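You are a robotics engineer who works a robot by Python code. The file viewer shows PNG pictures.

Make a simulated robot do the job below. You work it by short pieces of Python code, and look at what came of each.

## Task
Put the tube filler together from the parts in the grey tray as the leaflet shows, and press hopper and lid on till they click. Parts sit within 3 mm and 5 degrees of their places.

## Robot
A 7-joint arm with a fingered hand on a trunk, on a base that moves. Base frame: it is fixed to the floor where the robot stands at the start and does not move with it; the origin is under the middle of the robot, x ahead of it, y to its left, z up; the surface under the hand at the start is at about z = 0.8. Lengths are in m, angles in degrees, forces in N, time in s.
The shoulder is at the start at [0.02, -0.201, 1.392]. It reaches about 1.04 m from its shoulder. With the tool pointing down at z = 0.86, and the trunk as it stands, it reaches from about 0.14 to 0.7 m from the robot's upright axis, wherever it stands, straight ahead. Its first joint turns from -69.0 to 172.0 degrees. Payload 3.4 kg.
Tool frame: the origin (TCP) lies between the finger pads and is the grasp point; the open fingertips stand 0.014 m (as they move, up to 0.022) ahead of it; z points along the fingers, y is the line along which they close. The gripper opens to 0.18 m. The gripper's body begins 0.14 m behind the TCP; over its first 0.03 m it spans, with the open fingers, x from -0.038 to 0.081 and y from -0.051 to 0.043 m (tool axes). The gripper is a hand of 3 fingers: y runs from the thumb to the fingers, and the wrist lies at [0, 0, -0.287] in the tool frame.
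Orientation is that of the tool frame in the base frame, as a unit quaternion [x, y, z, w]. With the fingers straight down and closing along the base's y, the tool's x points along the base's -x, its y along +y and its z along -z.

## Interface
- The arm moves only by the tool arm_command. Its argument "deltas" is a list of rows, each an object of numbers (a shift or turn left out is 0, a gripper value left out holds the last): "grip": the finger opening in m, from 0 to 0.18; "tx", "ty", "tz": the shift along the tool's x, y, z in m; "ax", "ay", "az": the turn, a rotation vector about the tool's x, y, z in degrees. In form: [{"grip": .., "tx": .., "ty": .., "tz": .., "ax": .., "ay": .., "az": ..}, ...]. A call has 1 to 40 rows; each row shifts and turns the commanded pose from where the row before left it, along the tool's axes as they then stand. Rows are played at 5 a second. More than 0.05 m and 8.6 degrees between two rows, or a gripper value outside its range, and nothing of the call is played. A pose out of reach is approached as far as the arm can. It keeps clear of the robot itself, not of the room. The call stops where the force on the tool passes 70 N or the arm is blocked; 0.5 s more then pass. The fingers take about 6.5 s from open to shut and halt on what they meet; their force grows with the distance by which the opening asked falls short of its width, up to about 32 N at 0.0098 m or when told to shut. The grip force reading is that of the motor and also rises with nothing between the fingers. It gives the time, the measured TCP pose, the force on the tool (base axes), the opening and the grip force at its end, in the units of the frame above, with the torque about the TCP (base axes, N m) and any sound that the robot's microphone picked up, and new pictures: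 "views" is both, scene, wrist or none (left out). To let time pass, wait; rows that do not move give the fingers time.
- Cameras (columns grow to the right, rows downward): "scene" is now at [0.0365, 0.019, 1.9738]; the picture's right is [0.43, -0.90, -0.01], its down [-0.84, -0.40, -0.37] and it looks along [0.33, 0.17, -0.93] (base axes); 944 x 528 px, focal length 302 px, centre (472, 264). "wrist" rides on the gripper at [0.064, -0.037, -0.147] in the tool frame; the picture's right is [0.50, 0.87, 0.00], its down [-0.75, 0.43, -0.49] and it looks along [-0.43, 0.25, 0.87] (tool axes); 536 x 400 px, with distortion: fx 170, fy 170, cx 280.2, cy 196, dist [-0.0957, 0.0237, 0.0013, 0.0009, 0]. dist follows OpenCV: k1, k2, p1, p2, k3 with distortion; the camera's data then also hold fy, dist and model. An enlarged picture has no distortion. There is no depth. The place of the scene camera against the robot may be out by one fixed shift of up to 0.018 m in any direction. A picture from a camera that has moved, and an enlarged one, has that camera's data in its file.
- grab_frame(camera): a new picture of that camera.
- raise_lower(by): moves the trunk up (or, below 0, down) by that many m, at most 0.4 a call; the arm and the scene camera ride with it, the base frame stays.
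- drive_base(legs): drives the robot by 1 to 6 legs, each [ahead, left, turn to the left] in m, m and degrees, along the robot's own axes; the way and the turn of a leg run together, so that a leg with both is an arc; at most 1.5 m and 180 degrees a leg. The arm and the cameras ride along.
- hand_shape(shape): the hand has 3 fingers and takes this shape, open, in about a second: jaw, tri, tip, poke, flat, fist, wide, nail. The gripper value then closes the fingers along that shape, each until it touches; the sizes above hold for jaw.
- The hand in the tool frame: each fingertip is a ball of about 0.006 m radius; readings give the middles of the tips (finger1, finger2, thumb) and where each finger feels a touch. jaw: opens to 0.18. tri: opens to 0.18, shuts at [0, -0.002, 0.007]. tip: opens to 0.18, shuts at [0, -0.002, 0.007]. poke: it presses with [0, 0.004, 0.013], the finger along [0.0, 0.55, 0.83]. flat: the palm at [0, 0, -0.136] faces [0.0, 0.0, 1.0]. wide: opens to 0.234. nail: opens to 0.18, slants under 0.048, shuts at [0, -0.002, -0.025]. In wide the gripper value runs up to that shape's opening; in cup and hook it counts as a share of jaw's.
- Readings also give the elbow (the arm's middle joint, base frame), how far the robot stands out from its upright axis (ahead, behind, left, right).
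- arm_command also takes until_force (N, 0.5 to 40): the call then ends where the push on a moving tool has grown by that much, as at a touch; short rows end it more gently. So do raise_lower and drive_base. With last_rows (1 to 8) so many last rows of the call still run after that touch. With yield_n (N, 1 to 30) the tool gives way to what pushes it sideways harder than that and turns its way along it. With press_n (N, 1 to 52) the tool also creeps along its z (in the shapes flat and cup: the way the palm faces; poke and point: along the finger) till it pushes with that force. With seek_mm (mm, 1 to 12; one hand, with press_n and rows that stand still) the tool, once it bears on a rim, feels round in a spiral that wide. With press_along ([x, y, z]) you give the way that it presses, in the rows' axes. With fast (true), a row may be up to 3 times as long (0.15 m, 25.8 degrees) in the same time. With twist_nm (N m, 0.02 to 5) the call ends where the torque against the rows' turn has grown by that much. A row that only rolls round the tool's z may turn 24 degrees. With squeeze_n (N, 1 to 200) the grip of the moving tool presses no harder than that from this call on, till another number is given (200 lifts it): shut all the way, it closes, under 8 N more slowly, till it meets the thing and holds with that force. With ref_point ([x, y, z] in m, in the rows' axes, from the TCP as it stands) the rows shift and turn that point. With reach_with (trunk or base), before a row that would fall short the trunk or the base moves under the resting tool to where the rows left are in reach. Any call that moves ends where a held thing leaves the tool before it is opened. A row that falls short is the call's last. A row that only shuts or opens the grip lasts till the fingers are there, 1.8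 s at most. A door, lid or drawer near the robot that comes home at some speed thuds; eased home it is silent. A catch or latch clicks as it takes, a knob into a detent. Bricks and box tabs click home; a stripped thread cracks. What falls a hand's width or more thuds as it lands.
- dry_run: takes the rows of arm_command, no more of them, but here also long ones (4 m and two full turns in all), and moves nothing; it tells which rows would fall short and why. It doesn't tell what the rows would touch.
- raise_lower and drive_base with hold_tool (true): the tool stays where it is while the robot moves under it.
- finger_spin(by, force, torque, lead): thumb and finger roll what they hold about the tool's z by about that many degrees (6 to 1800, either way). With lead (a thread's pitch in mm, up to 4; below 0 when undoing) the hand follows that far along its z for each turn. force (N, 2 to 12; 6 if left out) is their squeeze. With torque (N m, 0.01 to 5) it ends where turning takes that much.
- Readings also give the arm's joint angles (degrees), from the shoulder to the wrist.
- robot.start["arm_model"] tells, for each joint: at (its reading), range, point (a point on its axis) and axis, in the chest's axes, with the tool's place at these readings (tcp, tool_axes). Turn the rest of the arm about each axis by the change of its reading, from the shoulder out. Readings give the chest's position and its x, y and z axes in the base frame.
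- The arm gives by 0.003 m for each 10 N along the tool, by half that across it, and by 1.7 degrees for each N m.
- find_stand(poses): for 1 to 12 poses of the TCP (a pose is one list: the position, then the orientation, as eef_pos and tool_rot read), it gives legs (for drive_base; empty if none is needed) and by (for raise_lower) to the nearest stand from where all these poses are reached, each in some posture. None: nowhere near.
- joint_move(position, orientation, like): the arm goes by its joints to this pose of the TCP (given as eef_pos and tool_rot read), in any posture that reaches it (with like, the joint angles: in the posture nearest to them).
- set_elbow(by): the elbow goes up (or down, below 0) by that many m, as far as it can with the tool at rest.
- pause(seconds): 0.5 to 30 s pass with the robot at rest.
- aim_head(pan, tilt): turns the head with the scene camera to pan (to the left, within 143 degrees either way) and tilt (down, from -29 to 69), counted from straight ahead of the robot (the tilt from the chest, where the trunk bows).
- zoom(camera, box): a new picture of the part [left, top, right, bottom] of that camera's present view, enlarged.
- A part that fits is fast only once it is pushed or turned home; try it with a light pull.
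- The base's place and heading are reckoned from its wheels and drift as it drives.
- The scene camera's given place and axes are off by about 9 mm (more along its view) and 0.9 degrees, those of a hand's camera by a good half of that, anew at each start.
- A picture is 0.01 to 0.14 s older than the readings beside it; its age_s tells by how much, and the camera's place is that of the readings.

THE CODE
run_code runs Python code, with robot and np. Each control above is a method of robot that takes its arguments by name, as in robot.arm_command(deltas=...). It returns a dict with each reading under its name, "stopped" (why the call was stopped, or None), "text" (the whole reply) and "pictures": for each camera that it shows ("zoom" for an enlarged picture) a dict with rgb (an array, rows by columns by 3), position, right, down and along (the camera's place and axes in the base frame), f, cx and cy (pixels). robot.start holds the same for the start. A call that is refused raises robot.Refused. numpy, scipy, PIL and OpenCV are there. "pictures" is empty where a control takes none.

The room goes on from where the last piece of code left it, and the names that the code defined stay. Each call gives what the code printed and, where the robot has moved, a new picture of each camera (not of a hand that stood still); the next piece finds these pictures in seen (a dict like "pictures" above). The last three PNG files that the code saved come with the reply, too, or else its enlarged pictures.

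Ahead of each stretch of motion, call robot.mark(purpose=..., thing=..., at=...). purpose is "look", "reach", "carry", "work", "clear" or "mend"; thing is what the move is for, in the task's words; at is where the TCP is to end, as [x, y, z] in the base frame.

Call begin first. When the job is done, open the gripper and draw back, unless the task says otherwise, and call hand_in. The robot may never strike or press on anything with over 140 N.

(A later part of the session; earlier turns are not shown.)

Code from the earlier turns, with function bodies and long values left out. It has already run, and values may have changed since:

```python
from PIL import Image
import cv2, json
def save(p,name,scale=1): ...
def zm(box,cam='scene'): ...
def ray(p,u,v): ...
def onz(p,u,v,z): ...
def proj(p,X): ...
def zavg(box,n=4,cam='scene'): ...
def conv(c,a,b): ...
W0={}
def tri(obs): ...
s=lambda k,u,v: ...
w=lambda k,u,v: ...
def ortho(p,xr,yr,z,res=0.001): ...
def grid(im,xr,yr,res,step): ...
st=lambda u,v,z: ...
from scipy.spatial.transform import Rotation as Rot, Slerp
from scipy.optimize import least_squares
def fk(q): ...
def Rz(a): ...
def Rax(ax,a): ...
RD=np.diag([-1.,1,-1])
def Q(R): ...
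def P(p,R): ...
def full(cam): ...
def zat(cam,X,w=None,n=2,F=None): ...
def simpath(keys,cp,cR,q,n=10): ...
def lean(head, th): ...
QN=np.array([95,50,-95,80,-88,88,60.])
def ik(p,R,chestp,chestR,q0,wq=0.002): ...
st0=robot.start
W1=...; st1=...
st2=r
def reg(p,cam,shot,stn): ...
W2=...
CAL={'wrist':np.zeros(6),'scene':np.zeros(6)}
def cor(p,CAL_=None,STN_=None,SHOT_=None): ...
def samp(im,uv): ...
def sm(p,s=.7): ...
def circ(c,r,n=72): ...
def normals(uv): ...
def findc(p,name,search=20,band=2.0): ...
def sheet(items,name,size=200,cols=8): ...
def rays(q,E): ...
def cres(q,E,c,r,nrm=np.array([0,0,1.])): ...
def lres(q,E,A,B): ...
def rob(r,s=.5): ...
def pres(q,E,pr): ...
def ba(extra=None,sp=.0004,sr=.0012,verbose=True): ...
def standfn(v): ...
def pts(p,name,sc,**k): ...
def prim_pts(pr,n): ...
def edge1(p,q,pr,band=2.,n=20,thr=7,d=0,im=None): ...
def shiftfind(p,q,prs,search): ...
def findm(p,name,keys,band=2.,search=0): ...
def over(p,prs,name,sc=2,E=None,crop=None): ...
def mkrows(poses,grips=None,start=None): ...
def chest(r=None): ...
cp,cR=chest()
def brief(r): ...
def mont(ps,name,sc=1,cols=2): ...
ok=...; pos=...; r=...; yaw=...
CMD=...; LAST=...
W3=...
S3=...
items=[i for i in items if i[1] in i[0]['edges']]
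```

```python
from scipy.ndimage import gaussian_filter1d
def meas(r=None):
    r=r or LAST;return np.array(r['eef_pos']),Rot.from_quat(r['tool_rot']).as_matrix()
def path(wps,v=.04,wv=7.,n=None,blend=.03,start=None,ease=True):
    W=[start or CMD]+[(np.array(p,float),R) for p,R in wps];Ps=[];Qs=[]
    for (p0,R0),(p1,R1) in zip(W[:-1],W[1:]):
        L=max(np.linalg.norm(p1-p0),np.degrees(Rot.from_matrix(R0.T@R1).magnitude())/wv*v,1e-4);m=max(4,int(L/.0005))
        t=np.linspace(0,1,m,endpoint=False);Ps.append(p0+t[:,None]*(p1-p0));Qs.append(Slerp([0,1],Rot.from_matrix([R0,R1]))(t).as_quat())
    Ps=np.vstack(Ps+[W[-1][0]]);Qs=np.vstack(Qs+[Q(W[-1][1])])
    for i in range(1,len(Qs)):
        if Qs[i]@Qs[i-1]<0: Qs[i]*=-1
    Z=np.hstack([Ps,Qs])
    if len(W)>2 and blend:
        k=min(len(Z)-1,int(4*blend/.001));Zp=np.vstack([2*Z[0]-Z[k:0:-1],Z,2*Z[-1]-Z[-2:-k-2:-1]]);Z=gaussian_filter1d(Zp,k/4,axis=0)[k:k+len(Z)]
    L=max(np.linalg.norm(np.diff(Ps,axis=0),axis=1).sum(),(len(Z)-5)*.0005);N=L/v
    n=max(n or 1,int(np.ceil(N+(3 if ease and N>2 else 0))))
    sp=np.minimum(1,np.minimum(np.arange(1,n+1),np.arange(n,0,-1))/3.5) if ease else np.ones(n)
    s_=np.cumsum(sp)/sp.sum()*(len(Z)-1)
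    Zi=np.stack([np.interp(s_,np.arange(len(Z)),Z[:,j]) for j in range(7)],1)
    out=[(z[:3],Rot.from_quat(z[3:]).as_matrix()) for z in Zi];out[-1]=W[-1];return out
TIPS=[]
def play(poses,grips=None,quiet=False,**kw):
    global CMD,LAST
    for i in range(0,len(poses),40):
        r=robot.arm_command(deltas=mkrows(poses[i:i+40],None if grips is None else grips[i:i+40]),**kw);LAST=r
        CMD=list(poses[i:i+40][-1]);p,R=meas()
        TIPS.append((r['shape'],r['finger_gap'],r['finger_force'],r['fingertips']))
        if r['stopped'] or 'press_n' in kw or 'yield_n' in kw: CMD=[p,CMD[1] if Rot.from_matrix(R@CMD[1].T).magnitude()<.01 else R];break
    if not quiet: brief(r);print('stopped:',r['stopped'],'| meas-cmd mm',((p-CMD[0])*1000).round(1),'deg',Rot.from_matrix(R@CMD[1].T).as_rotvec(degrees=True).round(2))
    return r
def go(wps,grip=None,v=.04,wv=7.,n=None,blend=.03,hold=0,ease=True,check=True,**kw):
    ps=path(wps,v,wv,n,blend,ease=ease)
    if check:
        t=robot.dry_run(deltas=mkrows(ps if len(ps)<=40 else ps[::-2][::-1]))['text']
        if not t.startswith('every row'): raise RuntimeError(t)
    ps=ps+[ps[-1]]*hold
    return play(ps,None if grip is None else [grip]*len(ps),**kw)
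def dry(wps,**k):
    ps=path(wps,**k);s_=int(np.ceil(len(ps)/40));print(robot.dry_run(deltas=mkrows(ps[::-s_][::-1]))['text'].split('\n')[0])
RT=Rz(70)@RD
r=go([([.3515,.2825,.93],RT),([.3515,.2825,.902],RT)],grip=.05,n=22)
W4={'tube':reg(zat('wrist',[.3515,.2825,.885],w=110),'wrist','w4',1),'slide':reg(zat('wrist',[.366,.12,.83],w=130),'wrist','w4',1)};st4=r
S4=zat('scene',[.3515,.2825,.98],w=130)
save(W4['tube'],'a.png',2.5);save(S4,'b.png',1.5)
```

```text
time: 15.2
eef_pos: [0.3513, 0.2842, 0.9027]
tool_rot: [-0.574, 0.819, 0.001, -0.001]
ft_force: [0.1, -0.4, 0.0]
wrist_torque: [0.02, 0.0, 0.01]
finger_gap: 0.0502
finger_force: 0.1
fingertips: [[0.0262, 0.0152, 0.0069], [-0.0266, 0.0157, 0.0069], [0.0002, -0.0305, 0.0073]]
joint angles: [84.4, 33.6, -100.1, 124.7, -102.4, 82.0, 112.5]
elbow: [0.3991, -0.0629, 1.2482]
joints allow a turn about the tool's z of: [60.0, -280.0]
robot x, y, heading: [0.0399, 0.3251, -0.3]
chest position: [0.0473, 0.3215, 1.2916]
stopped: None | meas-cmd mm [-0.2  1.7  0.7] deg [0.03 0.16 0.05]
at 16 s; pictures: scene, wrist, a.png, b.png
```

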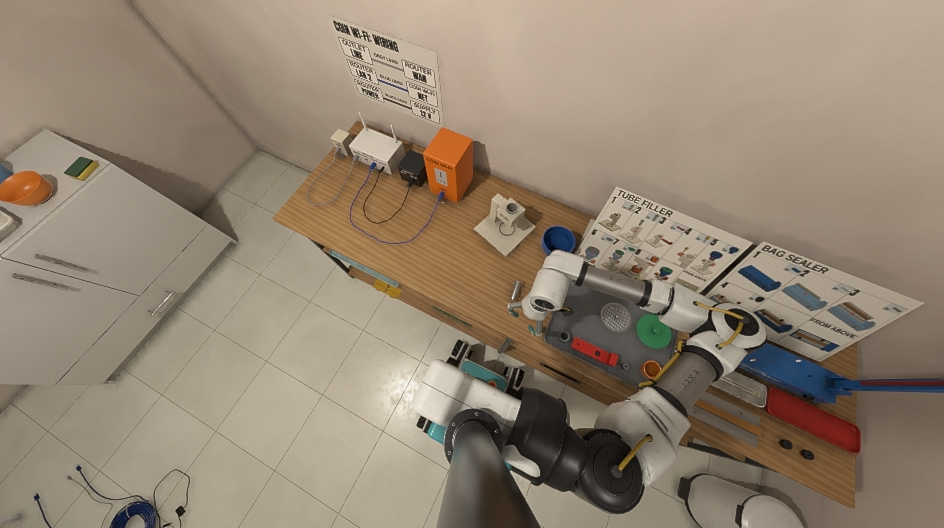

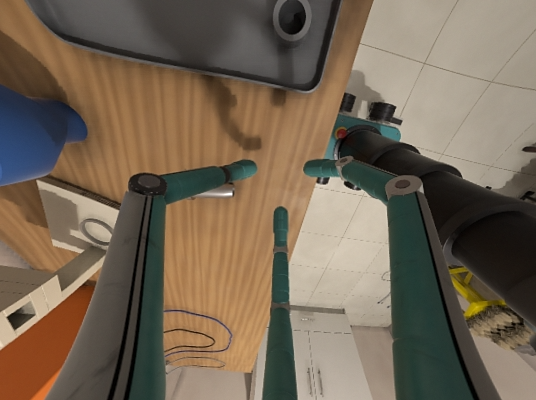

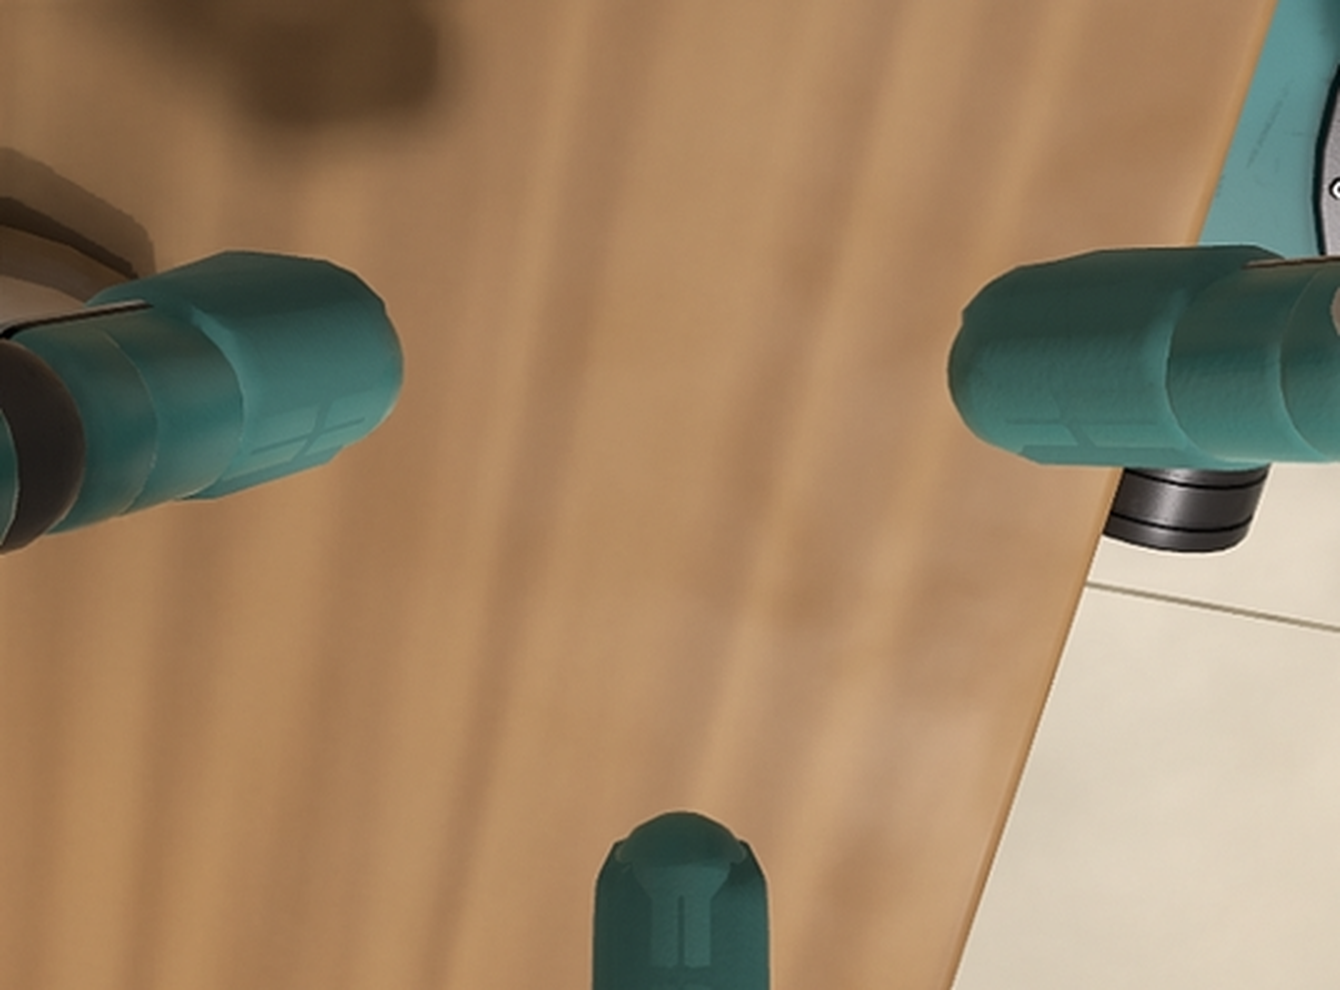

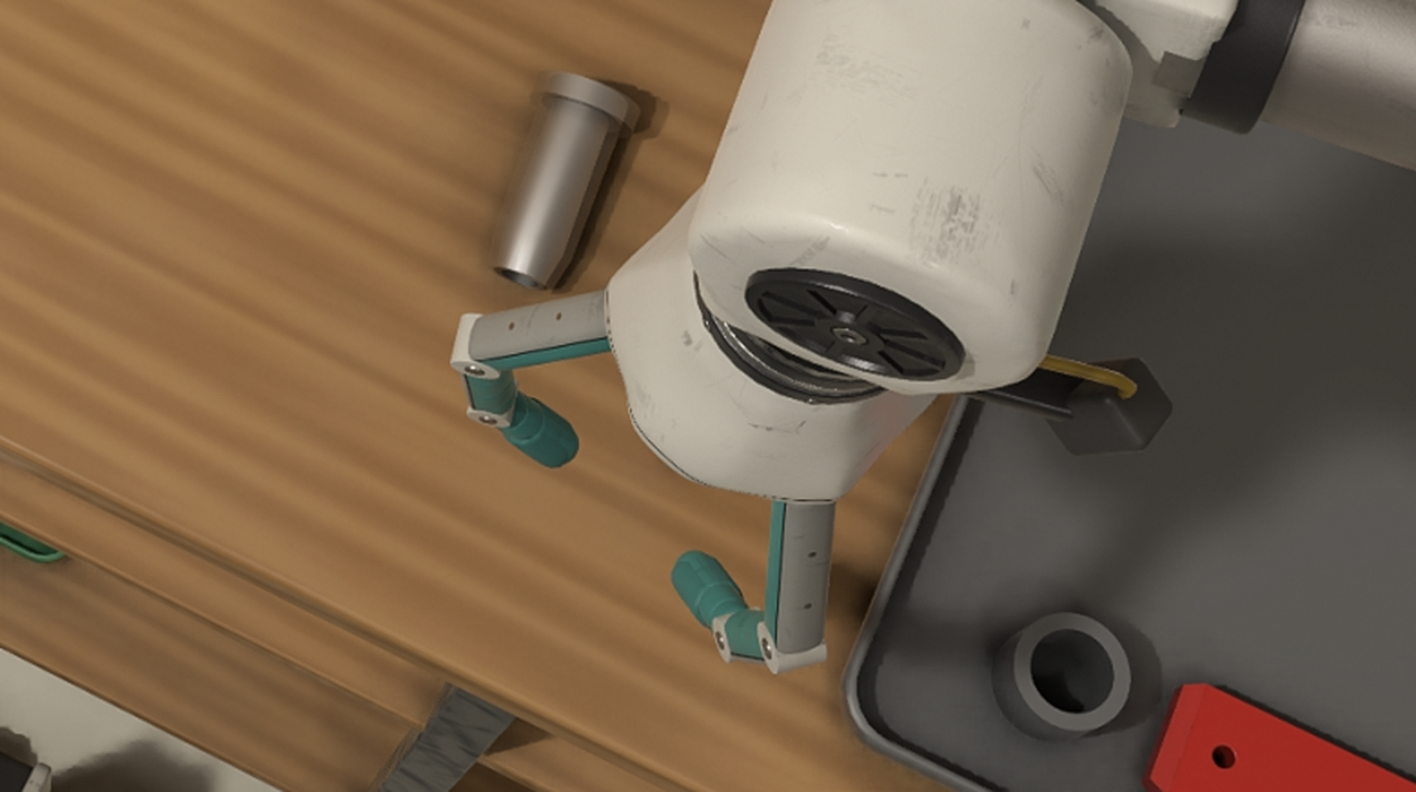

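```python
print(LAST['text'])
S4b=reg(zat('scene',[.42,.3,.82],w=80,n=3),'scene','s4',1);reg(S4,'scene','s4',1)
W4['ly']=reg(zat('wrist',[.44,.335,.82],w=130),'wrist','w4',1);W4['full']=full('wrist');W4['full'].update(cam='wrist',shot='w4')
save(S4b,'a.png',1.5);save(W4['ly'],'b.png',2.5);save(W4['full'],'c.png',3)
print(findc(S4,'tubeholder'),findc(S4,'small',search=8),findc(W4['slide'],'tubeholder'))
print(proj(cor(S4b),onz(cor(S4),522/1.5,277/1.5,.82))*1.5)
```

```text
time: 15.2
eef_pos: [0.3513, 0.2842, 0.9027]
tool_rot: [-0.574, 0.819, 0.001, -0.001]
ft_force: [0.1, -0.4, 0.0]
wrist_torque: [0.02, 0.0, 0.01]
finger_gap: 0.0502
finger_force: 0.1
shape: jaw
fingertips: [[0.0262, 0.0152, 0.0069], [-0.0266, 0.0157, 0.0069], [0.0002, -0.0305, 0.0073]]
joint angles: [84.4, 33.6, -100.1, 124.7, -102.4, 82.0, 112.5]
elbow: [0.3991, -0.0629, 1.2482]
joints allow a turn about the tool's z of: [60.0, -280.0]
trunk travel left (down, up): [-0.398, 0.145]
robot x, y, heading: [0.0399, 0.3251, -0.3]
stands out: [0.449, 0.262, 0.247, 0.463]
chest position: [0.0473, 0.3215, 1.2916]
chest axes: [[0.9998, 0.0007, -0.0183], [-0.0006, 1.0, 0.0033], [0.0183, -0.0033, 0.9998]]
head pan, tilt: [25.7, 68.1]
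[0. 0.] [0. 0.] None
[[494.223 361.867]]
at 16 s; pictures: a.png, b.png, c.png
```

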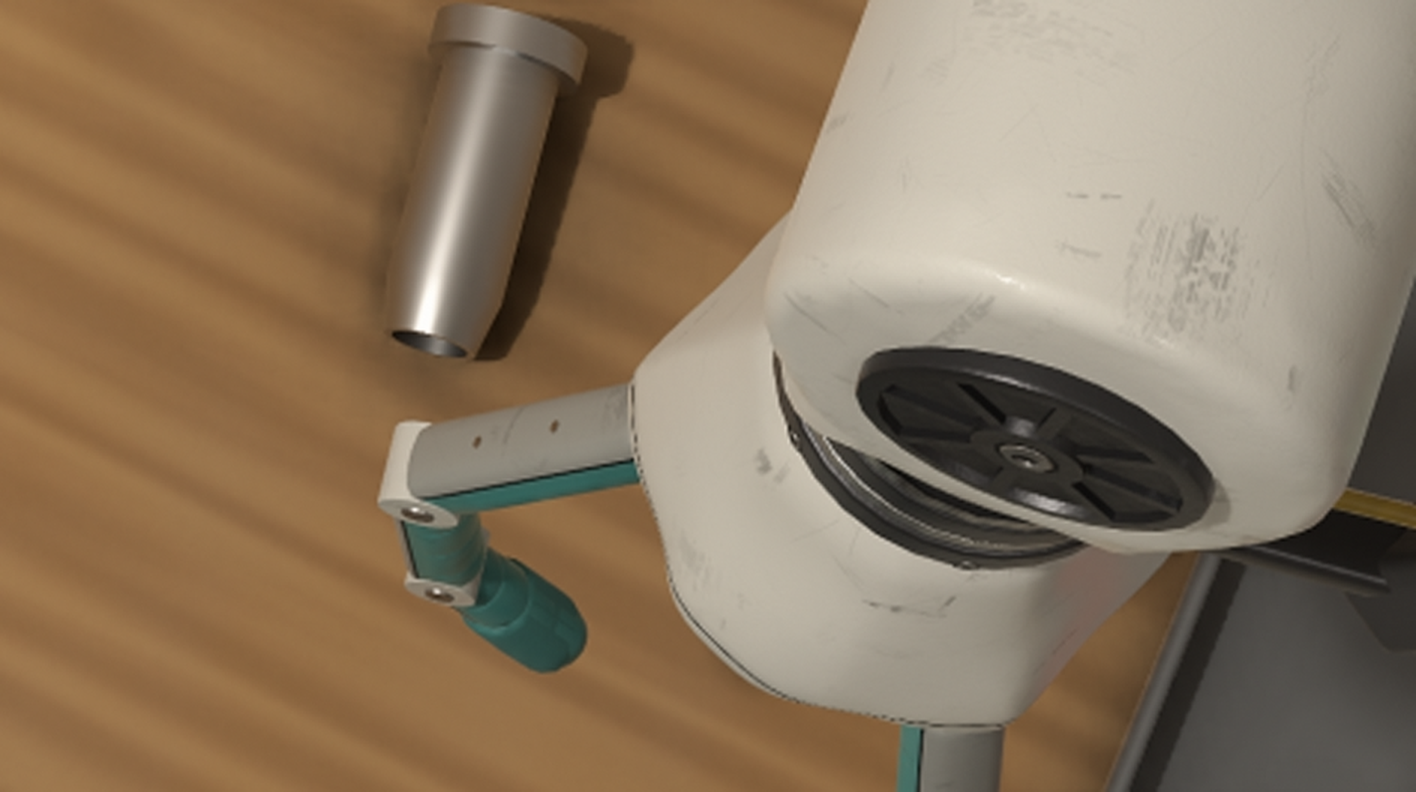

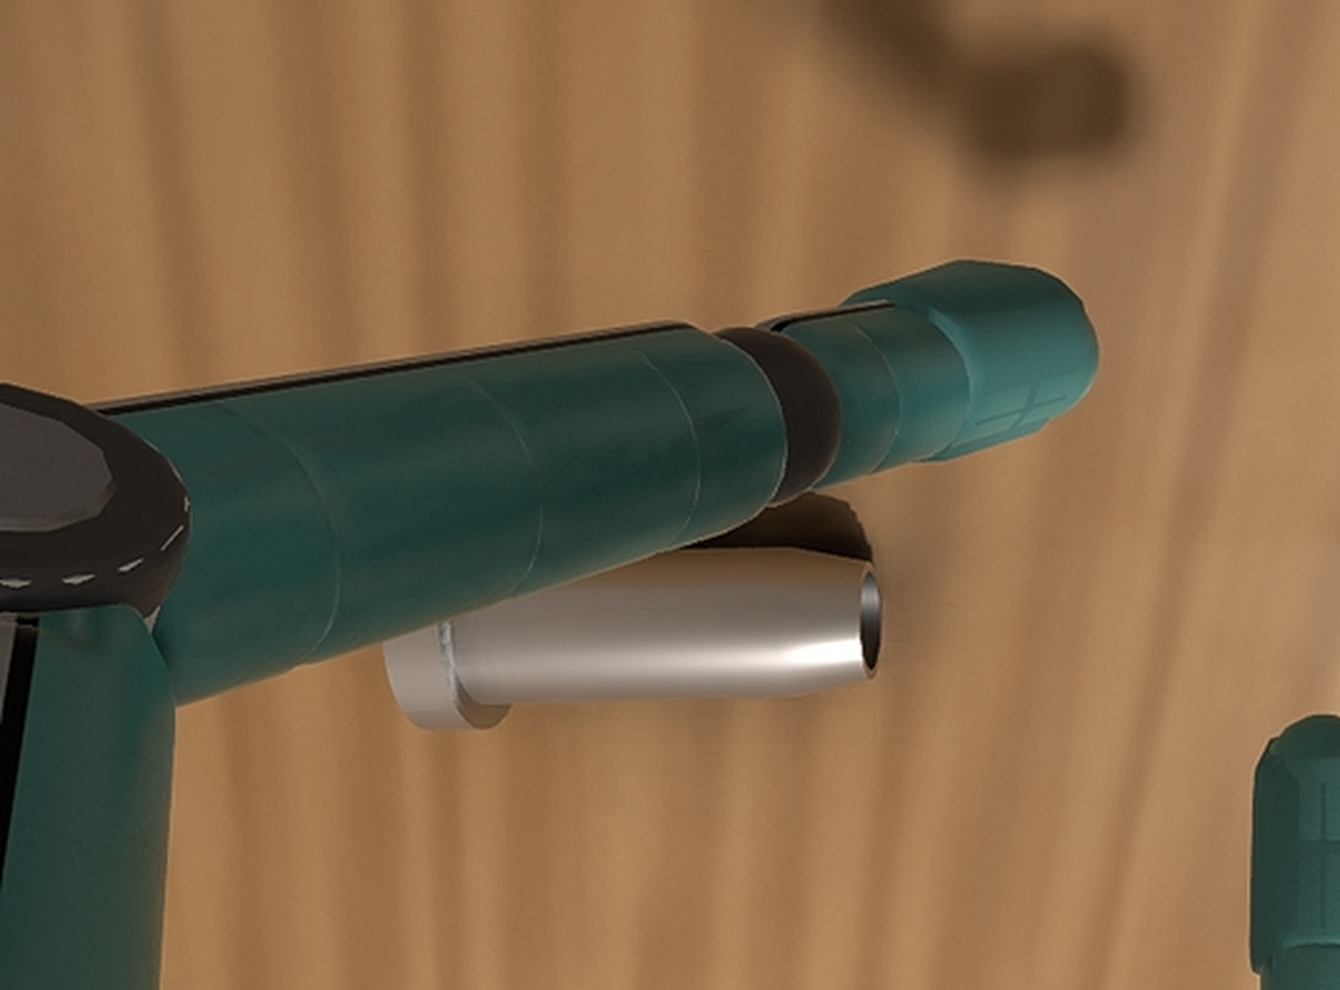

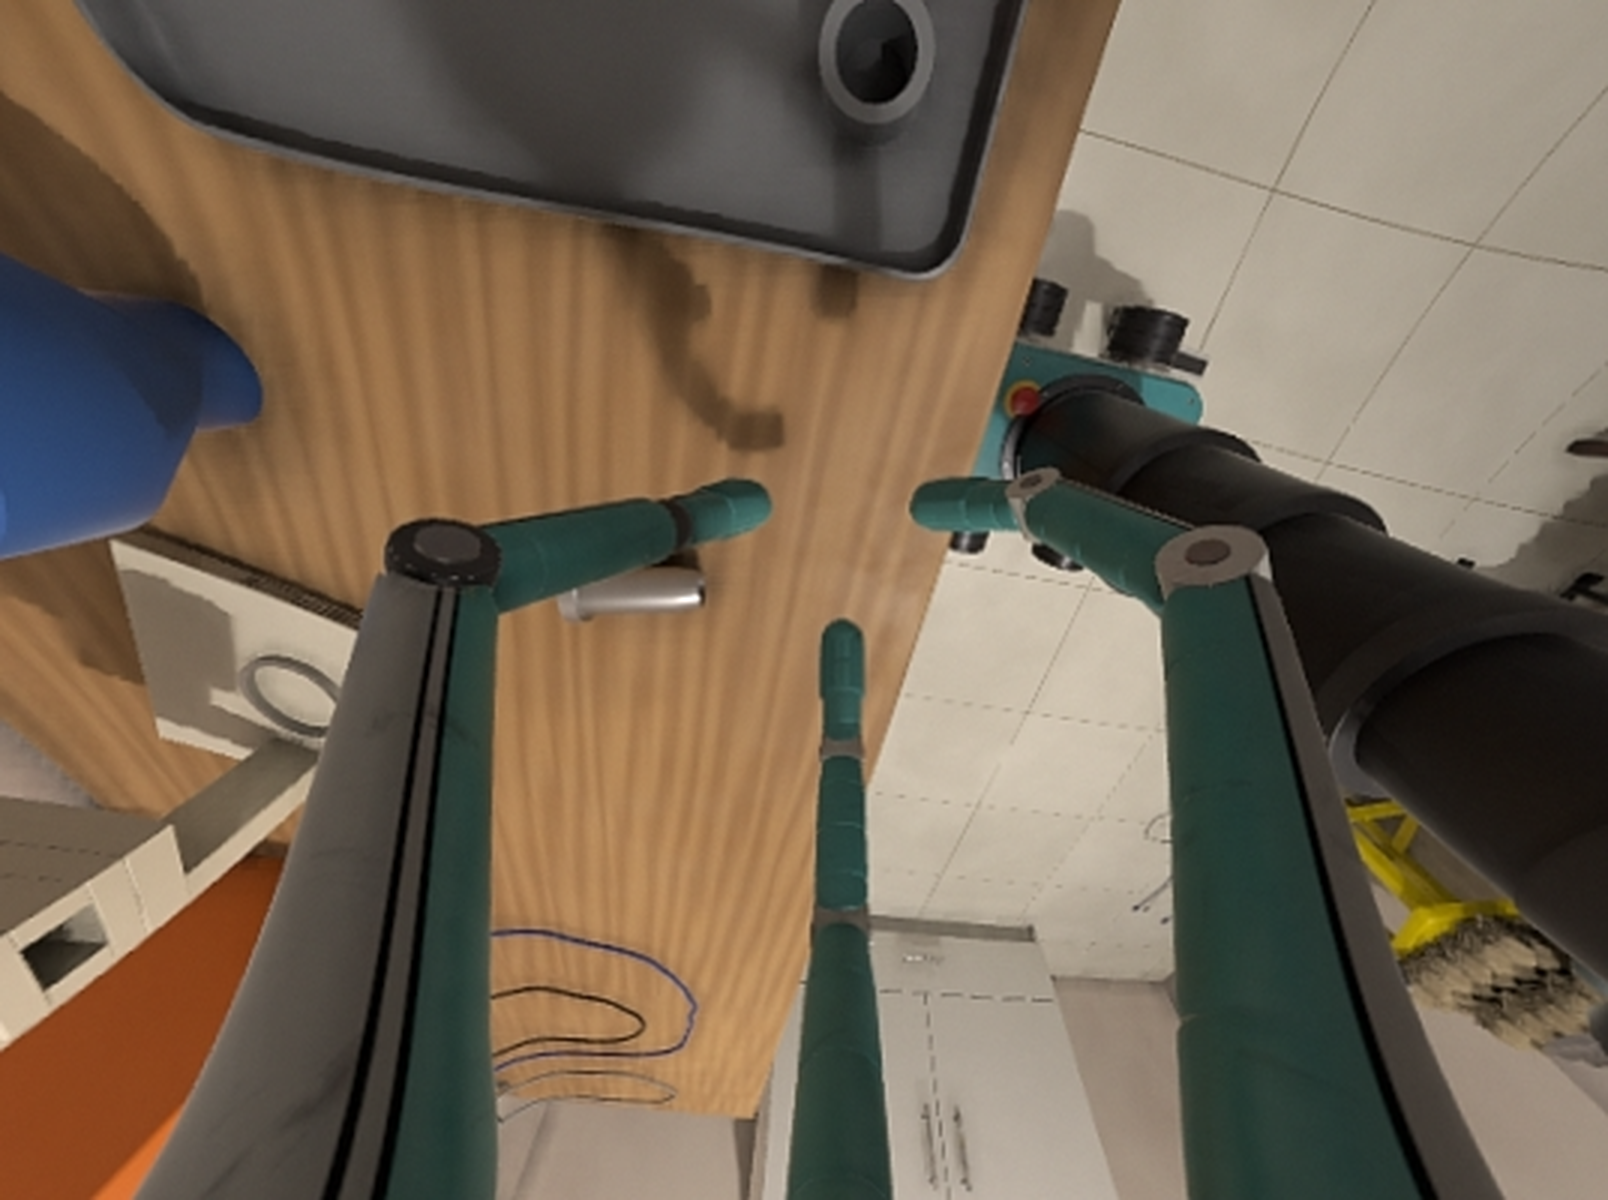

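```python
def intool(p,r):
    q=cor(p);t,R=meas(r);q=dict(q);q['position']=R.T@(q['position']-t)
    for k in ('right','down','along'): q[k]=R.T@q[k]
    return q
def onplane(q,u,v,p0,n):
    o,d=ray(q,u,v);n=np.array(n,float);return o+d*((np.array(p0)-o)@n)/(d@n)
def fing(q,u,v,ang,off):
    e=np.array([np.cos(np.radians(ang)),np.sin(np.radians(ang)),0]);n=np.array([-e[1],e[0],0]);n*=np.sign(n@q['position'])
    X=onplane(q,u,v,n*off,n);return np.array([X@e,X[2]])
qw=intool(W4['full'],st4);qs=intool(S4,st4)
print('f1 PIP',fing(qw,1208/3,551/3,30,.008),fing(qs,770/1.5,648/1.5,30,.008),'DIP',fing(qw,1030/3,481/3,30,.007),fing(qs,721/1.5,640/1.5,30,.007))
print('th PIP',fing(qw,440/3,543/3,-90,.008),'f2 PIP',fing(qs,474/1.5,371/1.5,150,.008),'DIP',fing(qs,488/1.5,419/1.5,150,.007))
F0=dict(st0['pictures']['wrist']);F0.update(cam='wrist');q0_=intool(F0,st0)
print('open: PIP',fing(q0_,440,179,30,.008),fing(q0_,116,176,-90,.008),'DIP',fing(q0_,404,137,30,.007))
qt=intool(W4['tube'],st4);print(proj(qt,st4['fingertips'])*2.5, qt['f']*2.5*.006/((np.array(st4['fingertips'])-qt['position'])@qt['along']))
print('tip',tri([(cor(S4b),429/1.5,344/1.5),(cor(W4['ly']),870/2.5,620/2.5)]), tri([(cor(S4),522/1.5,277/1.5),(cor(W4['ly']),870/2.5,620/2.5)]))
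print(onz(cor(S4),522/1.5,277/1.5,.82),onz(cor(S4b),429/1.5,344/1.5,.82),onz(cor(S4b),510/1.5,38/1.5,.823))
S4c=reg(zat('scene',[.45,.33,.82],w=80,n=1),'scene','s4',1);save(S4c,'a.png',1.5)
```

```text
f1 PIP [ 0.065 -0.08 ] [ 0.0655 -0.0916] DIP [ 0.054  -0.0277] [ 0.0545 -0.0378]
th PIP [ 0.0711 -0.0846] f2 PIP [ 0.066 -0.089] DIP [ 0.0559 -0.0392]
open: PIP [ 0.0721 -0.0917] [ 0.0759 -0.0935] DIP [ 0.0879 -0.0449]
[[1031.7094  332.8411]
 [ 700.7665  820.0649]
 [ 368.6231  326.6955]] [75.7932 66.3398 75.5353]
tip (array([0.4144, 0.3567, 0.8194]), [0.0004, 0.0004]) (array([0.4099, 0.3436, 0.8407]), [0.0003, 0.0003])
[0.4161 0.3432 0.82  ] [0.4138 0.3567 0.82  ] [0.4808 0.3668 0.823 ]
at 16 s; pictures: a.png
```

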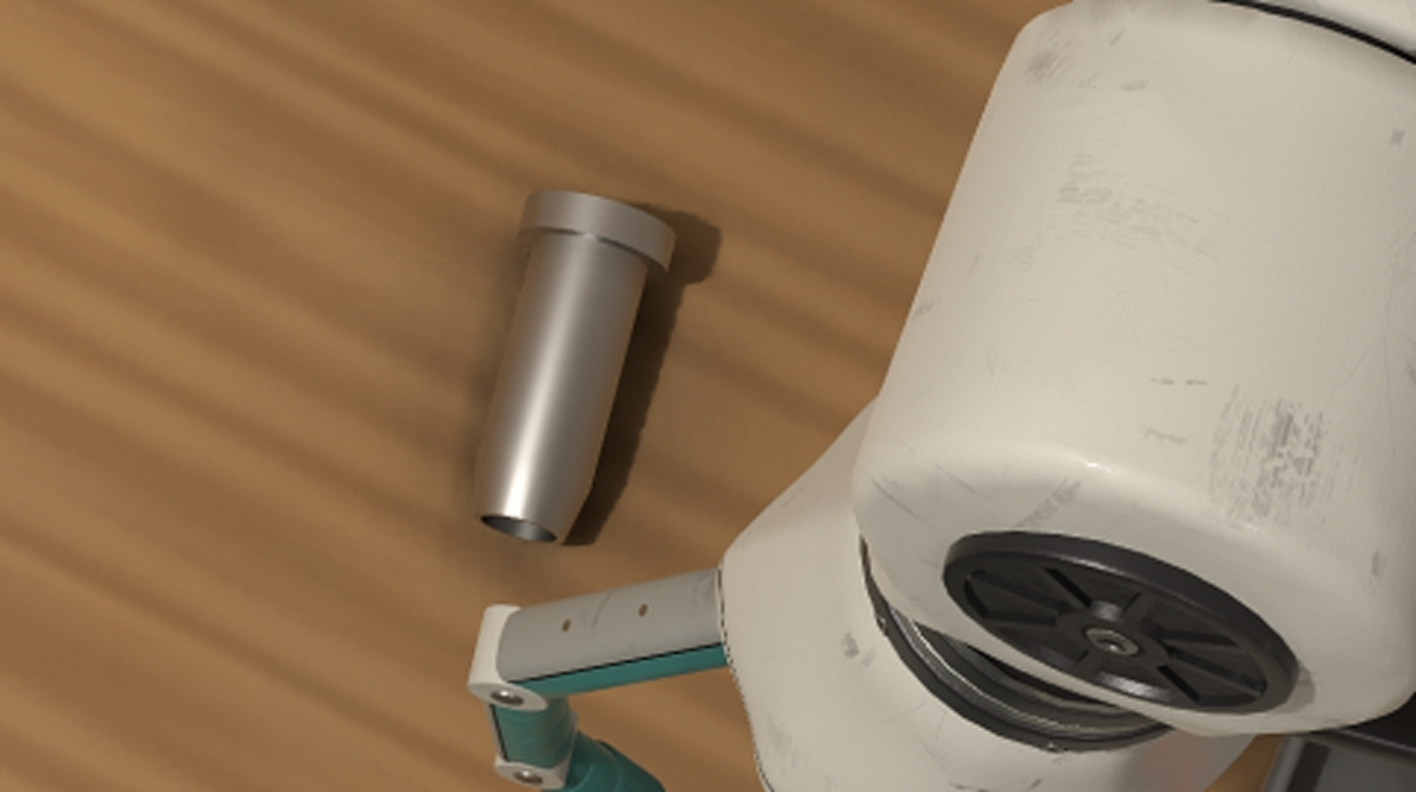

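```python
print(onz(cor(S4c),519/1.5,528/1.5,.82))
t4,R4=meas(st4)
for i in range(3): W4['t%d'%(i+1)]=reg(zat('wrist',t4+R4@np.array(st4['fingertips'][i])),'wrist','w4',1)
def ballcirc(q,c,rho):
    d=np.array(c)-q['position'];L=np.linalg.norm(d);n=d/L
    return ('c',np.array(c)-n*rho*rho/L,rho*np.sqrt(1-(rho/L)**2),n)
ims=[]
for Wk,stt in ((W0,st0),(W4,st4)):
    t_,R_=meas(stt)
    for i in range(3):
        p=Wk['t%d'%(i+1)];im=cv2.resize(p['rgb'],None,fx=2,fy=2,interpolation=cv2.INTER_CUBIC);c_=t_+R_@np.array(stt['fingertips'][i])
        for u in proj(p,prim_pts(ballcirc(p,c_,.006),14))*2: cv2.circle(im,(int(u[0]),int(u[1])),1,(255,0,255),-1)
        ims.append(im[146:646,236:836])
mont(ims,'a.png',1,3)
for stt,p in ((st0,W0['t1']),(st1,W1['full']),(st2,W2['hop']),(st4,W4['t1'])):
    t_,R_=meas(stt);print(R_.T@(p['position']-t_),R_.T@p['right'],R_.T@p['along'])
```

```text
[0.4141 0.3567 0.82  ]
[ 0.0624 -0.0364 -0.1469] [ 0.5005  0.8657 -0.0002] [-0.4265  0.2468  0.8701]
[ 0.0633 -0.0359 -0.1475] [ 0.5002  0.8659 -0.0006] [-0.4269  0.2473  0.8698]
[ 0.0651 -0.0356 -0.1462] [0.4997 0.8661 0.0012] [-0.4268  0.2451  0.8704]
[ 0.0652 -0.0383 -0.1457] [0.5023 0.8647 0.0008] [-0.4266  0.247   0.8701]
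at 16 s; pictures: a.png
```

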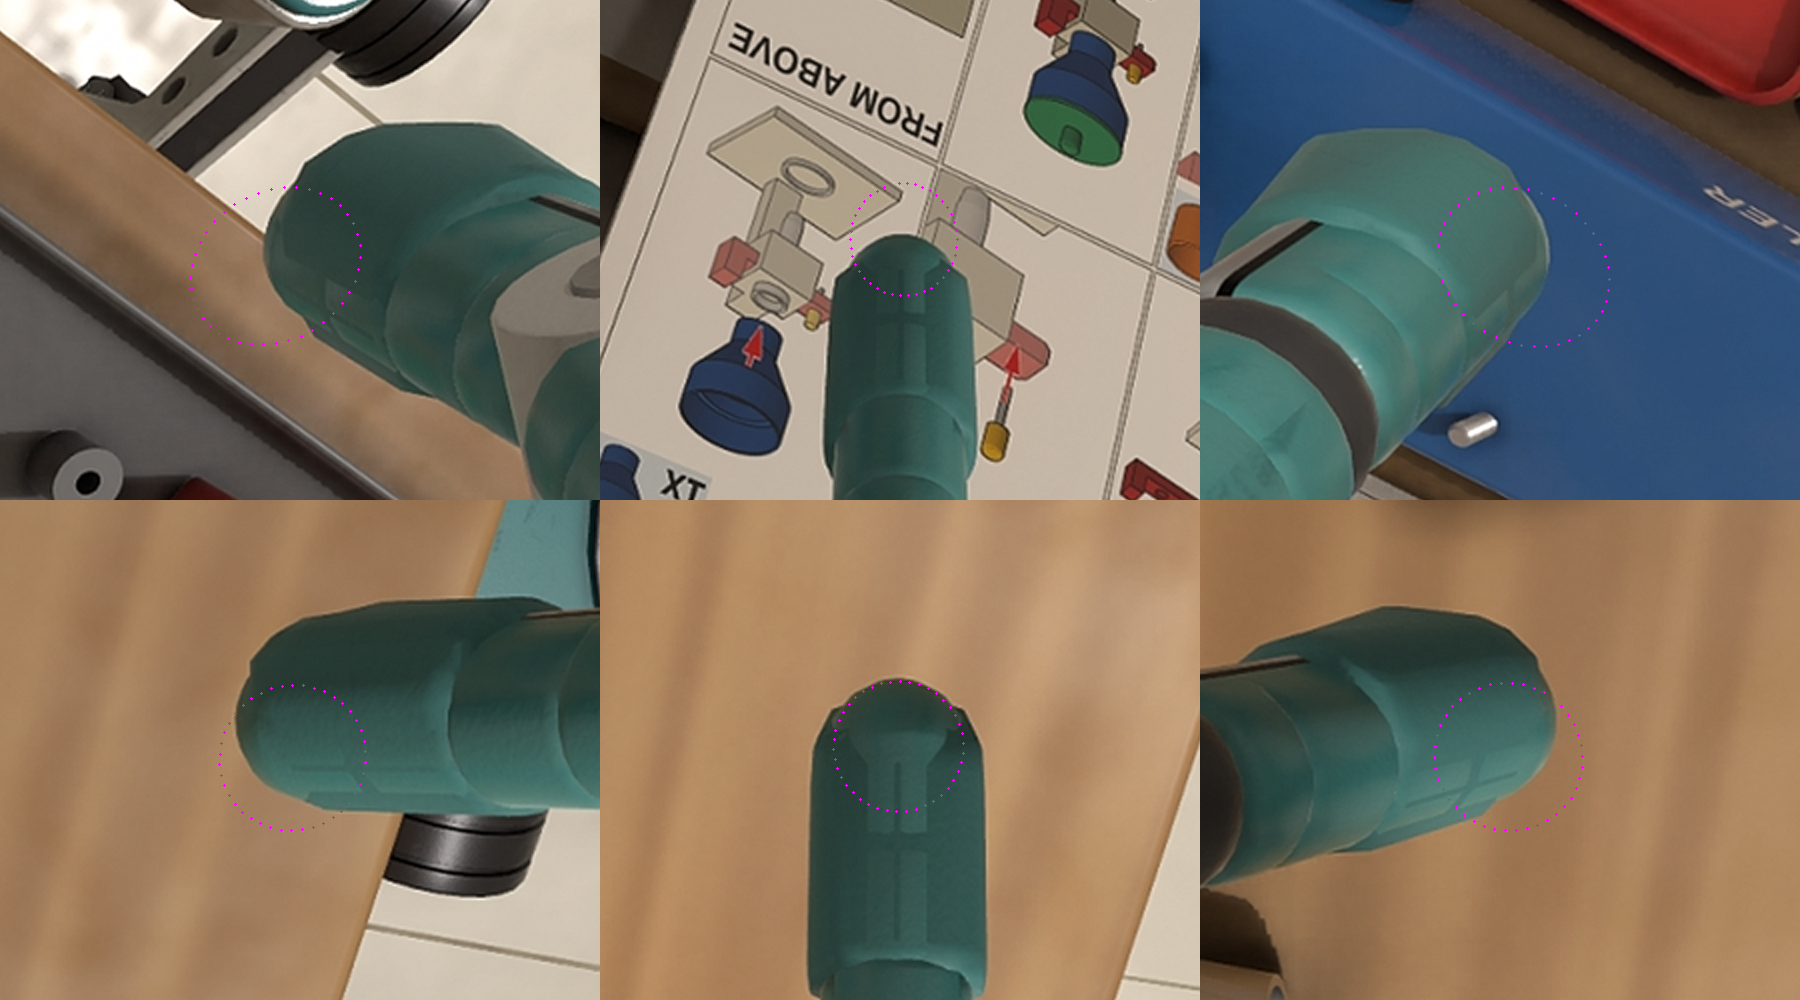

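```python
CO=np.array([.064,-.037,-.147]);CRt=np.array([[.5,.866,0],[-.7535,.435,-.493],[-.4268,.2465,.8701]]).T
def toolcam(p):
    Rc=np.stack([p['right'],p['down'],p['along']],1);R=Rot.from_matrix(Rc@CRt.T).as_matrix();return p['position']-R@CO,R
print(toolcam(W3['tube'])[0],toolcam(W4['tube'])[0])
ims=[]
for p,wp,tips in ((S3['tube'],W3['tube'],st0['fingertips']),(S4,W4['tube'],st4['fingertips'])):
    t_,R_=toolcam(wp);q=cor(p)
    for i in range(2):
        c_=t_+R_@np.array(tips[i]);u0=proj(q,c_)[0];s_=6;M=np.array([[s_,0,-(u0[0]-50-.5)*s_-.5],[0,s_,-(u0[1]-50-.5)*s_-.5]])
        im=cv2.warpAffine(p['rgb'],M,(600,600),flags=cv2.INTER_CUBIC)
        for u in (proj(q,prim_pts(ballcirc(q,c_,.006),14))-u0+50)*s_: cv2.circle(im,(int(u[0]),int(u[1])),1,(255,0,255),-1)
        ims.append(im)
mont(ims,'a.png',1,2)
for k,X in dict(p1=[.057,.033,-.085],p3=[0,-.067,-.085],p2=[-.057,.033,-.085],d2=[-.047,.027,-.032],d1=[.047,.027,-.032]).items(): W4[k]=reg(zat('wrist',t4+R4@np.array(X)),'wrist','w4',1)
mont([W4[k] for k in ('p3','p2','p1','d2','d1')],'b.png',1,3)
```

```text
[0.36   0.2592 1.0088] [0.3516 0.2837 0.9016]
at 16 s; pictures: a.png, b.png
```

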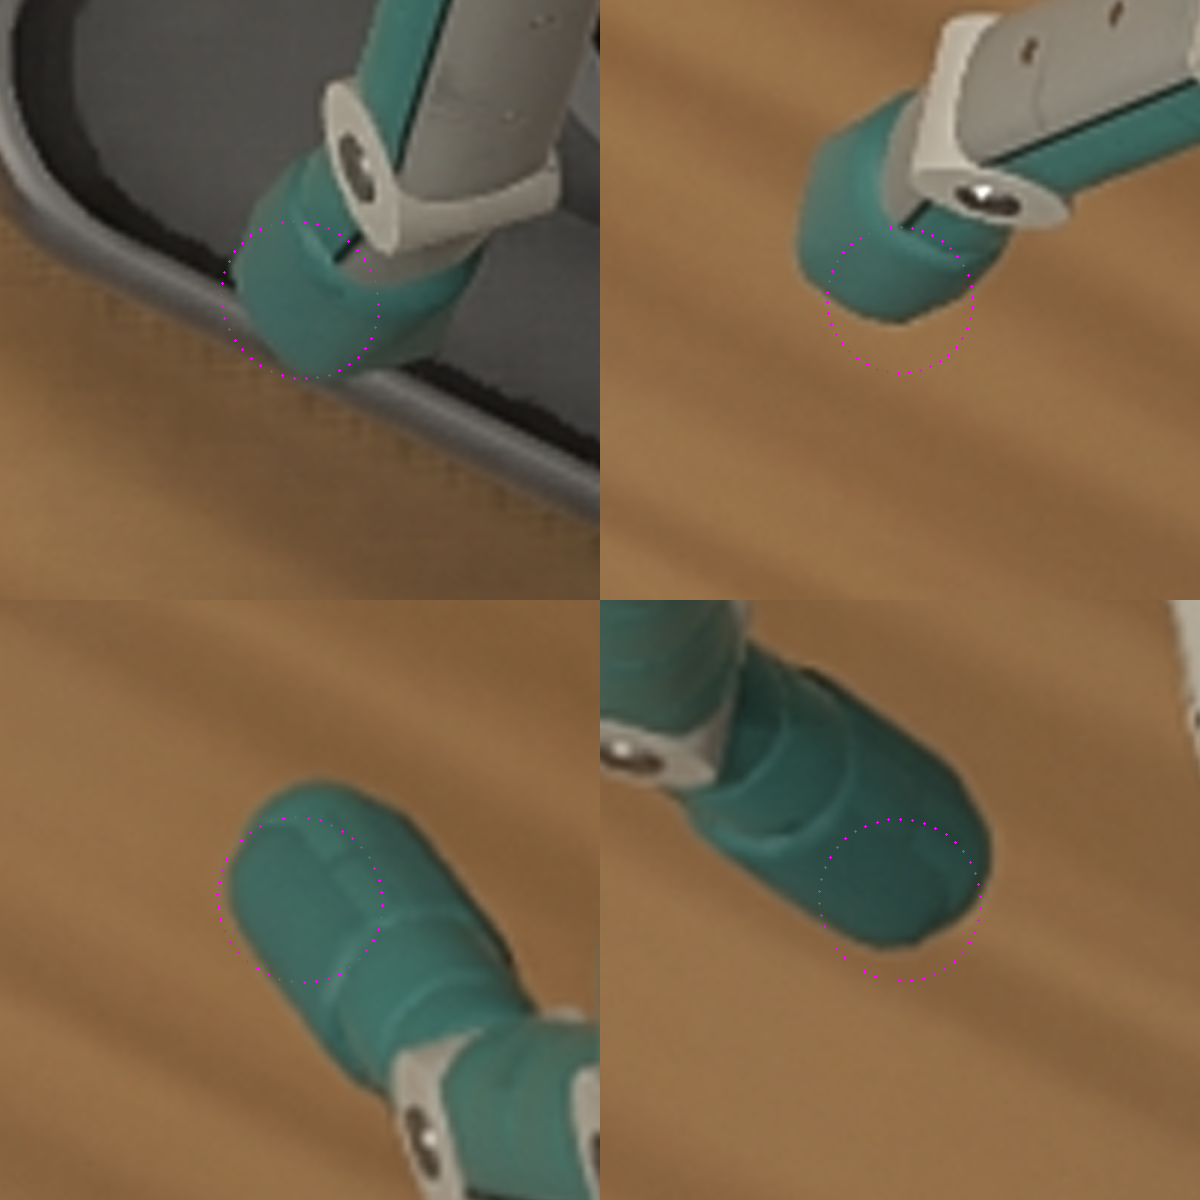

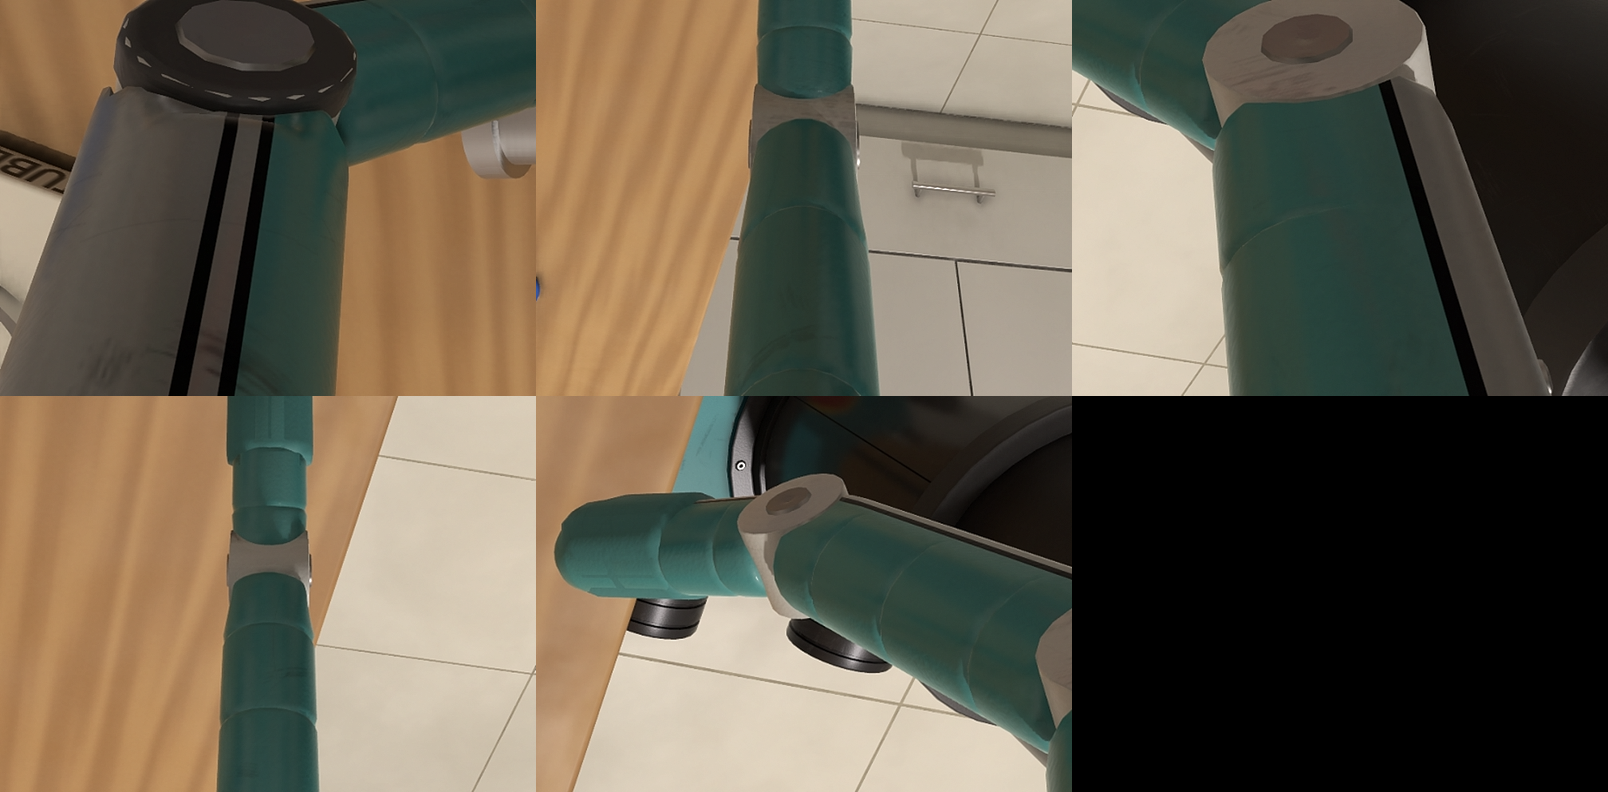

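```python
def tcam(p,C=None):
    C=CAL['wrist'] if C is None else C;R=CRt@Rot.from_rotvec(C[3:]).as_matrix();q=dict(p);q.update(position=CO+CRt@C[:3],right=R[:,0],down=R[:,1],along=R[:,2]);return q
CRt=Rot.from_matrix(CRt).as_matrix()
man=[(W0['t1'],st0,0,(348,223),180,25),(W0['t2'],st0,1,(301,290),270,45),(W0['t3'],st0,2,(263,242),0,25),(W4['t1'],st4,0,(309,218),165,40),(W4['t2'],st4,1,(298,243),270,45),(W4['t3'],st4,2,(283,212),15,40)]
def f_(C): return np.concatenate([proj(tcam(p,C),s_['fingertips'][i])[0]-(np.array(u)+[236,146])/2 for p,s_,i,u,_,_ in man])
r_=least_squares(f_,np.zeros(6),x_scale=.001);print(r_.x,r_.fun.round(1))
TB=[]
for p,s_,i,u,a0,da in man:
    q=tcam(p,r_.x);c_=np.array(s_['fingertips'][i]);E=edge1(p,q,ballcirc(q,c_,.006),band=6,n=24);d=E-proj(q,c_);a=(np.degrees(np.arctan2(d[:,1],d[:,0]))-a0+180)%360-180
    TB.append((p,c_,E[abs(a)<da]))
def tipres(C=None): return np.concatenate([cres(tcam(p,C),E,*ballcirc(tcam(p,C),c_,.006)[1:])/np.sqrt(len(E)) for p,c_,E in TB])
r_=least_squares(tipres,r_.x,x_scale=.001);print(r_.x,np.sqrt((r_.fun**2).sum()/6))
for p in (S4,):
    pass
ba(extra=lambda:tipres()/1.,sp=.0007,sr=.0012)
```

```text
[ 0.0032  0.0023  0.011   0.0152 -0.02   -0.0036] [ 0.6  4.1  3.8  1.7 -0.9  0.2 -0.9 -3.  -0.7 -2.7 -1.  -0.3]
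[ 0.0024  0.0008  0.0112  0.0095 -0.0148 -0.0069] 1.5858499074054337
poor w0 stand 0.58
poor w2 stand 0.65
wrist [ 0.0007 -0.0004  0.0108  0.0025 -0.0055 -0.0046] [0.0002 0.0002 0.0002 0.0009 0.0012 0.0017]
scene [-0.0111  0.0039  0.0082  0.0051  0.0108 -0.0025] [0.0019 0.0015 0.0022 0.0018 0.002  0.0024]
stn {0: array([0.0015, 0.0065, 0.0024])}
s0 [ 1.5 -0.6 -0.4 -0.1 -0.4  0.2]; s1 [-0.8  0.2  0.5  0.1  0.5  0.1]; s2 [-0.5  0.3  0.2  0.2  0.4  0.1]; s3 [-0.1  0.1  0.   0.  -0.1  0.1]; s4 [-0.3 -0.  -0.  -0.2 -0.1 -0.6]; w0 [ 0.2 -0.   0.   0.2  0.1  0. ]; w1 [-0.6 -0.2  0.6  0.4 -0.2  0.8]; w2 [-0.3  0.4 -0.2 -1.8  0.4  0.6]; w3 [ 0.5  0.6 -0.  -0.2 -0.1 -1. ]; 
tubeholder [0.3655 0.1404 0.8309] [0.0129 0.018 ] [0.0005 0.0006 0.0013]
pinholder [ 0.3619 -0.0742  0.8273] [0.0034 0.01  ] [0.0006 0.0006 0.0014]
small [0.3645 0.0865 0.818 ] [0.0035] [0.0005 0.0005 0.0014]
big [0.3634 0.0187 0.8181] [0.01] [0.0005 0.0005 0.0014]
cup [ 0.3857 -0.1494  0.8393] [0.0249 0.028 ] [0.0006 0.0007 0.0013]
sieve [ 0.5126 -0.0067  0.8095] [0.0473 0.0533] [0.0007 0.0005 0.0014]
hopper [0.659  0.2834 0.9007] [0.0547 0.0578] [0.001  0.001  0.0012]
tube [0.3494 0.2813 0.8687] [0.0103 0.016 ] [0.0006 0.0008 0.0012]
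stand [ 0.6666  0.4782  0.957  -0.3318  0.035   0.0347  0.0074  0.0199  0.0308  0.044   0.0192  0.0104  0.017   0.021   0.1397  0.031   0.0338] [0.0012 0.0015 0.001  0.0025]
at 16 s; pictures: none, as the robot has not moved
```

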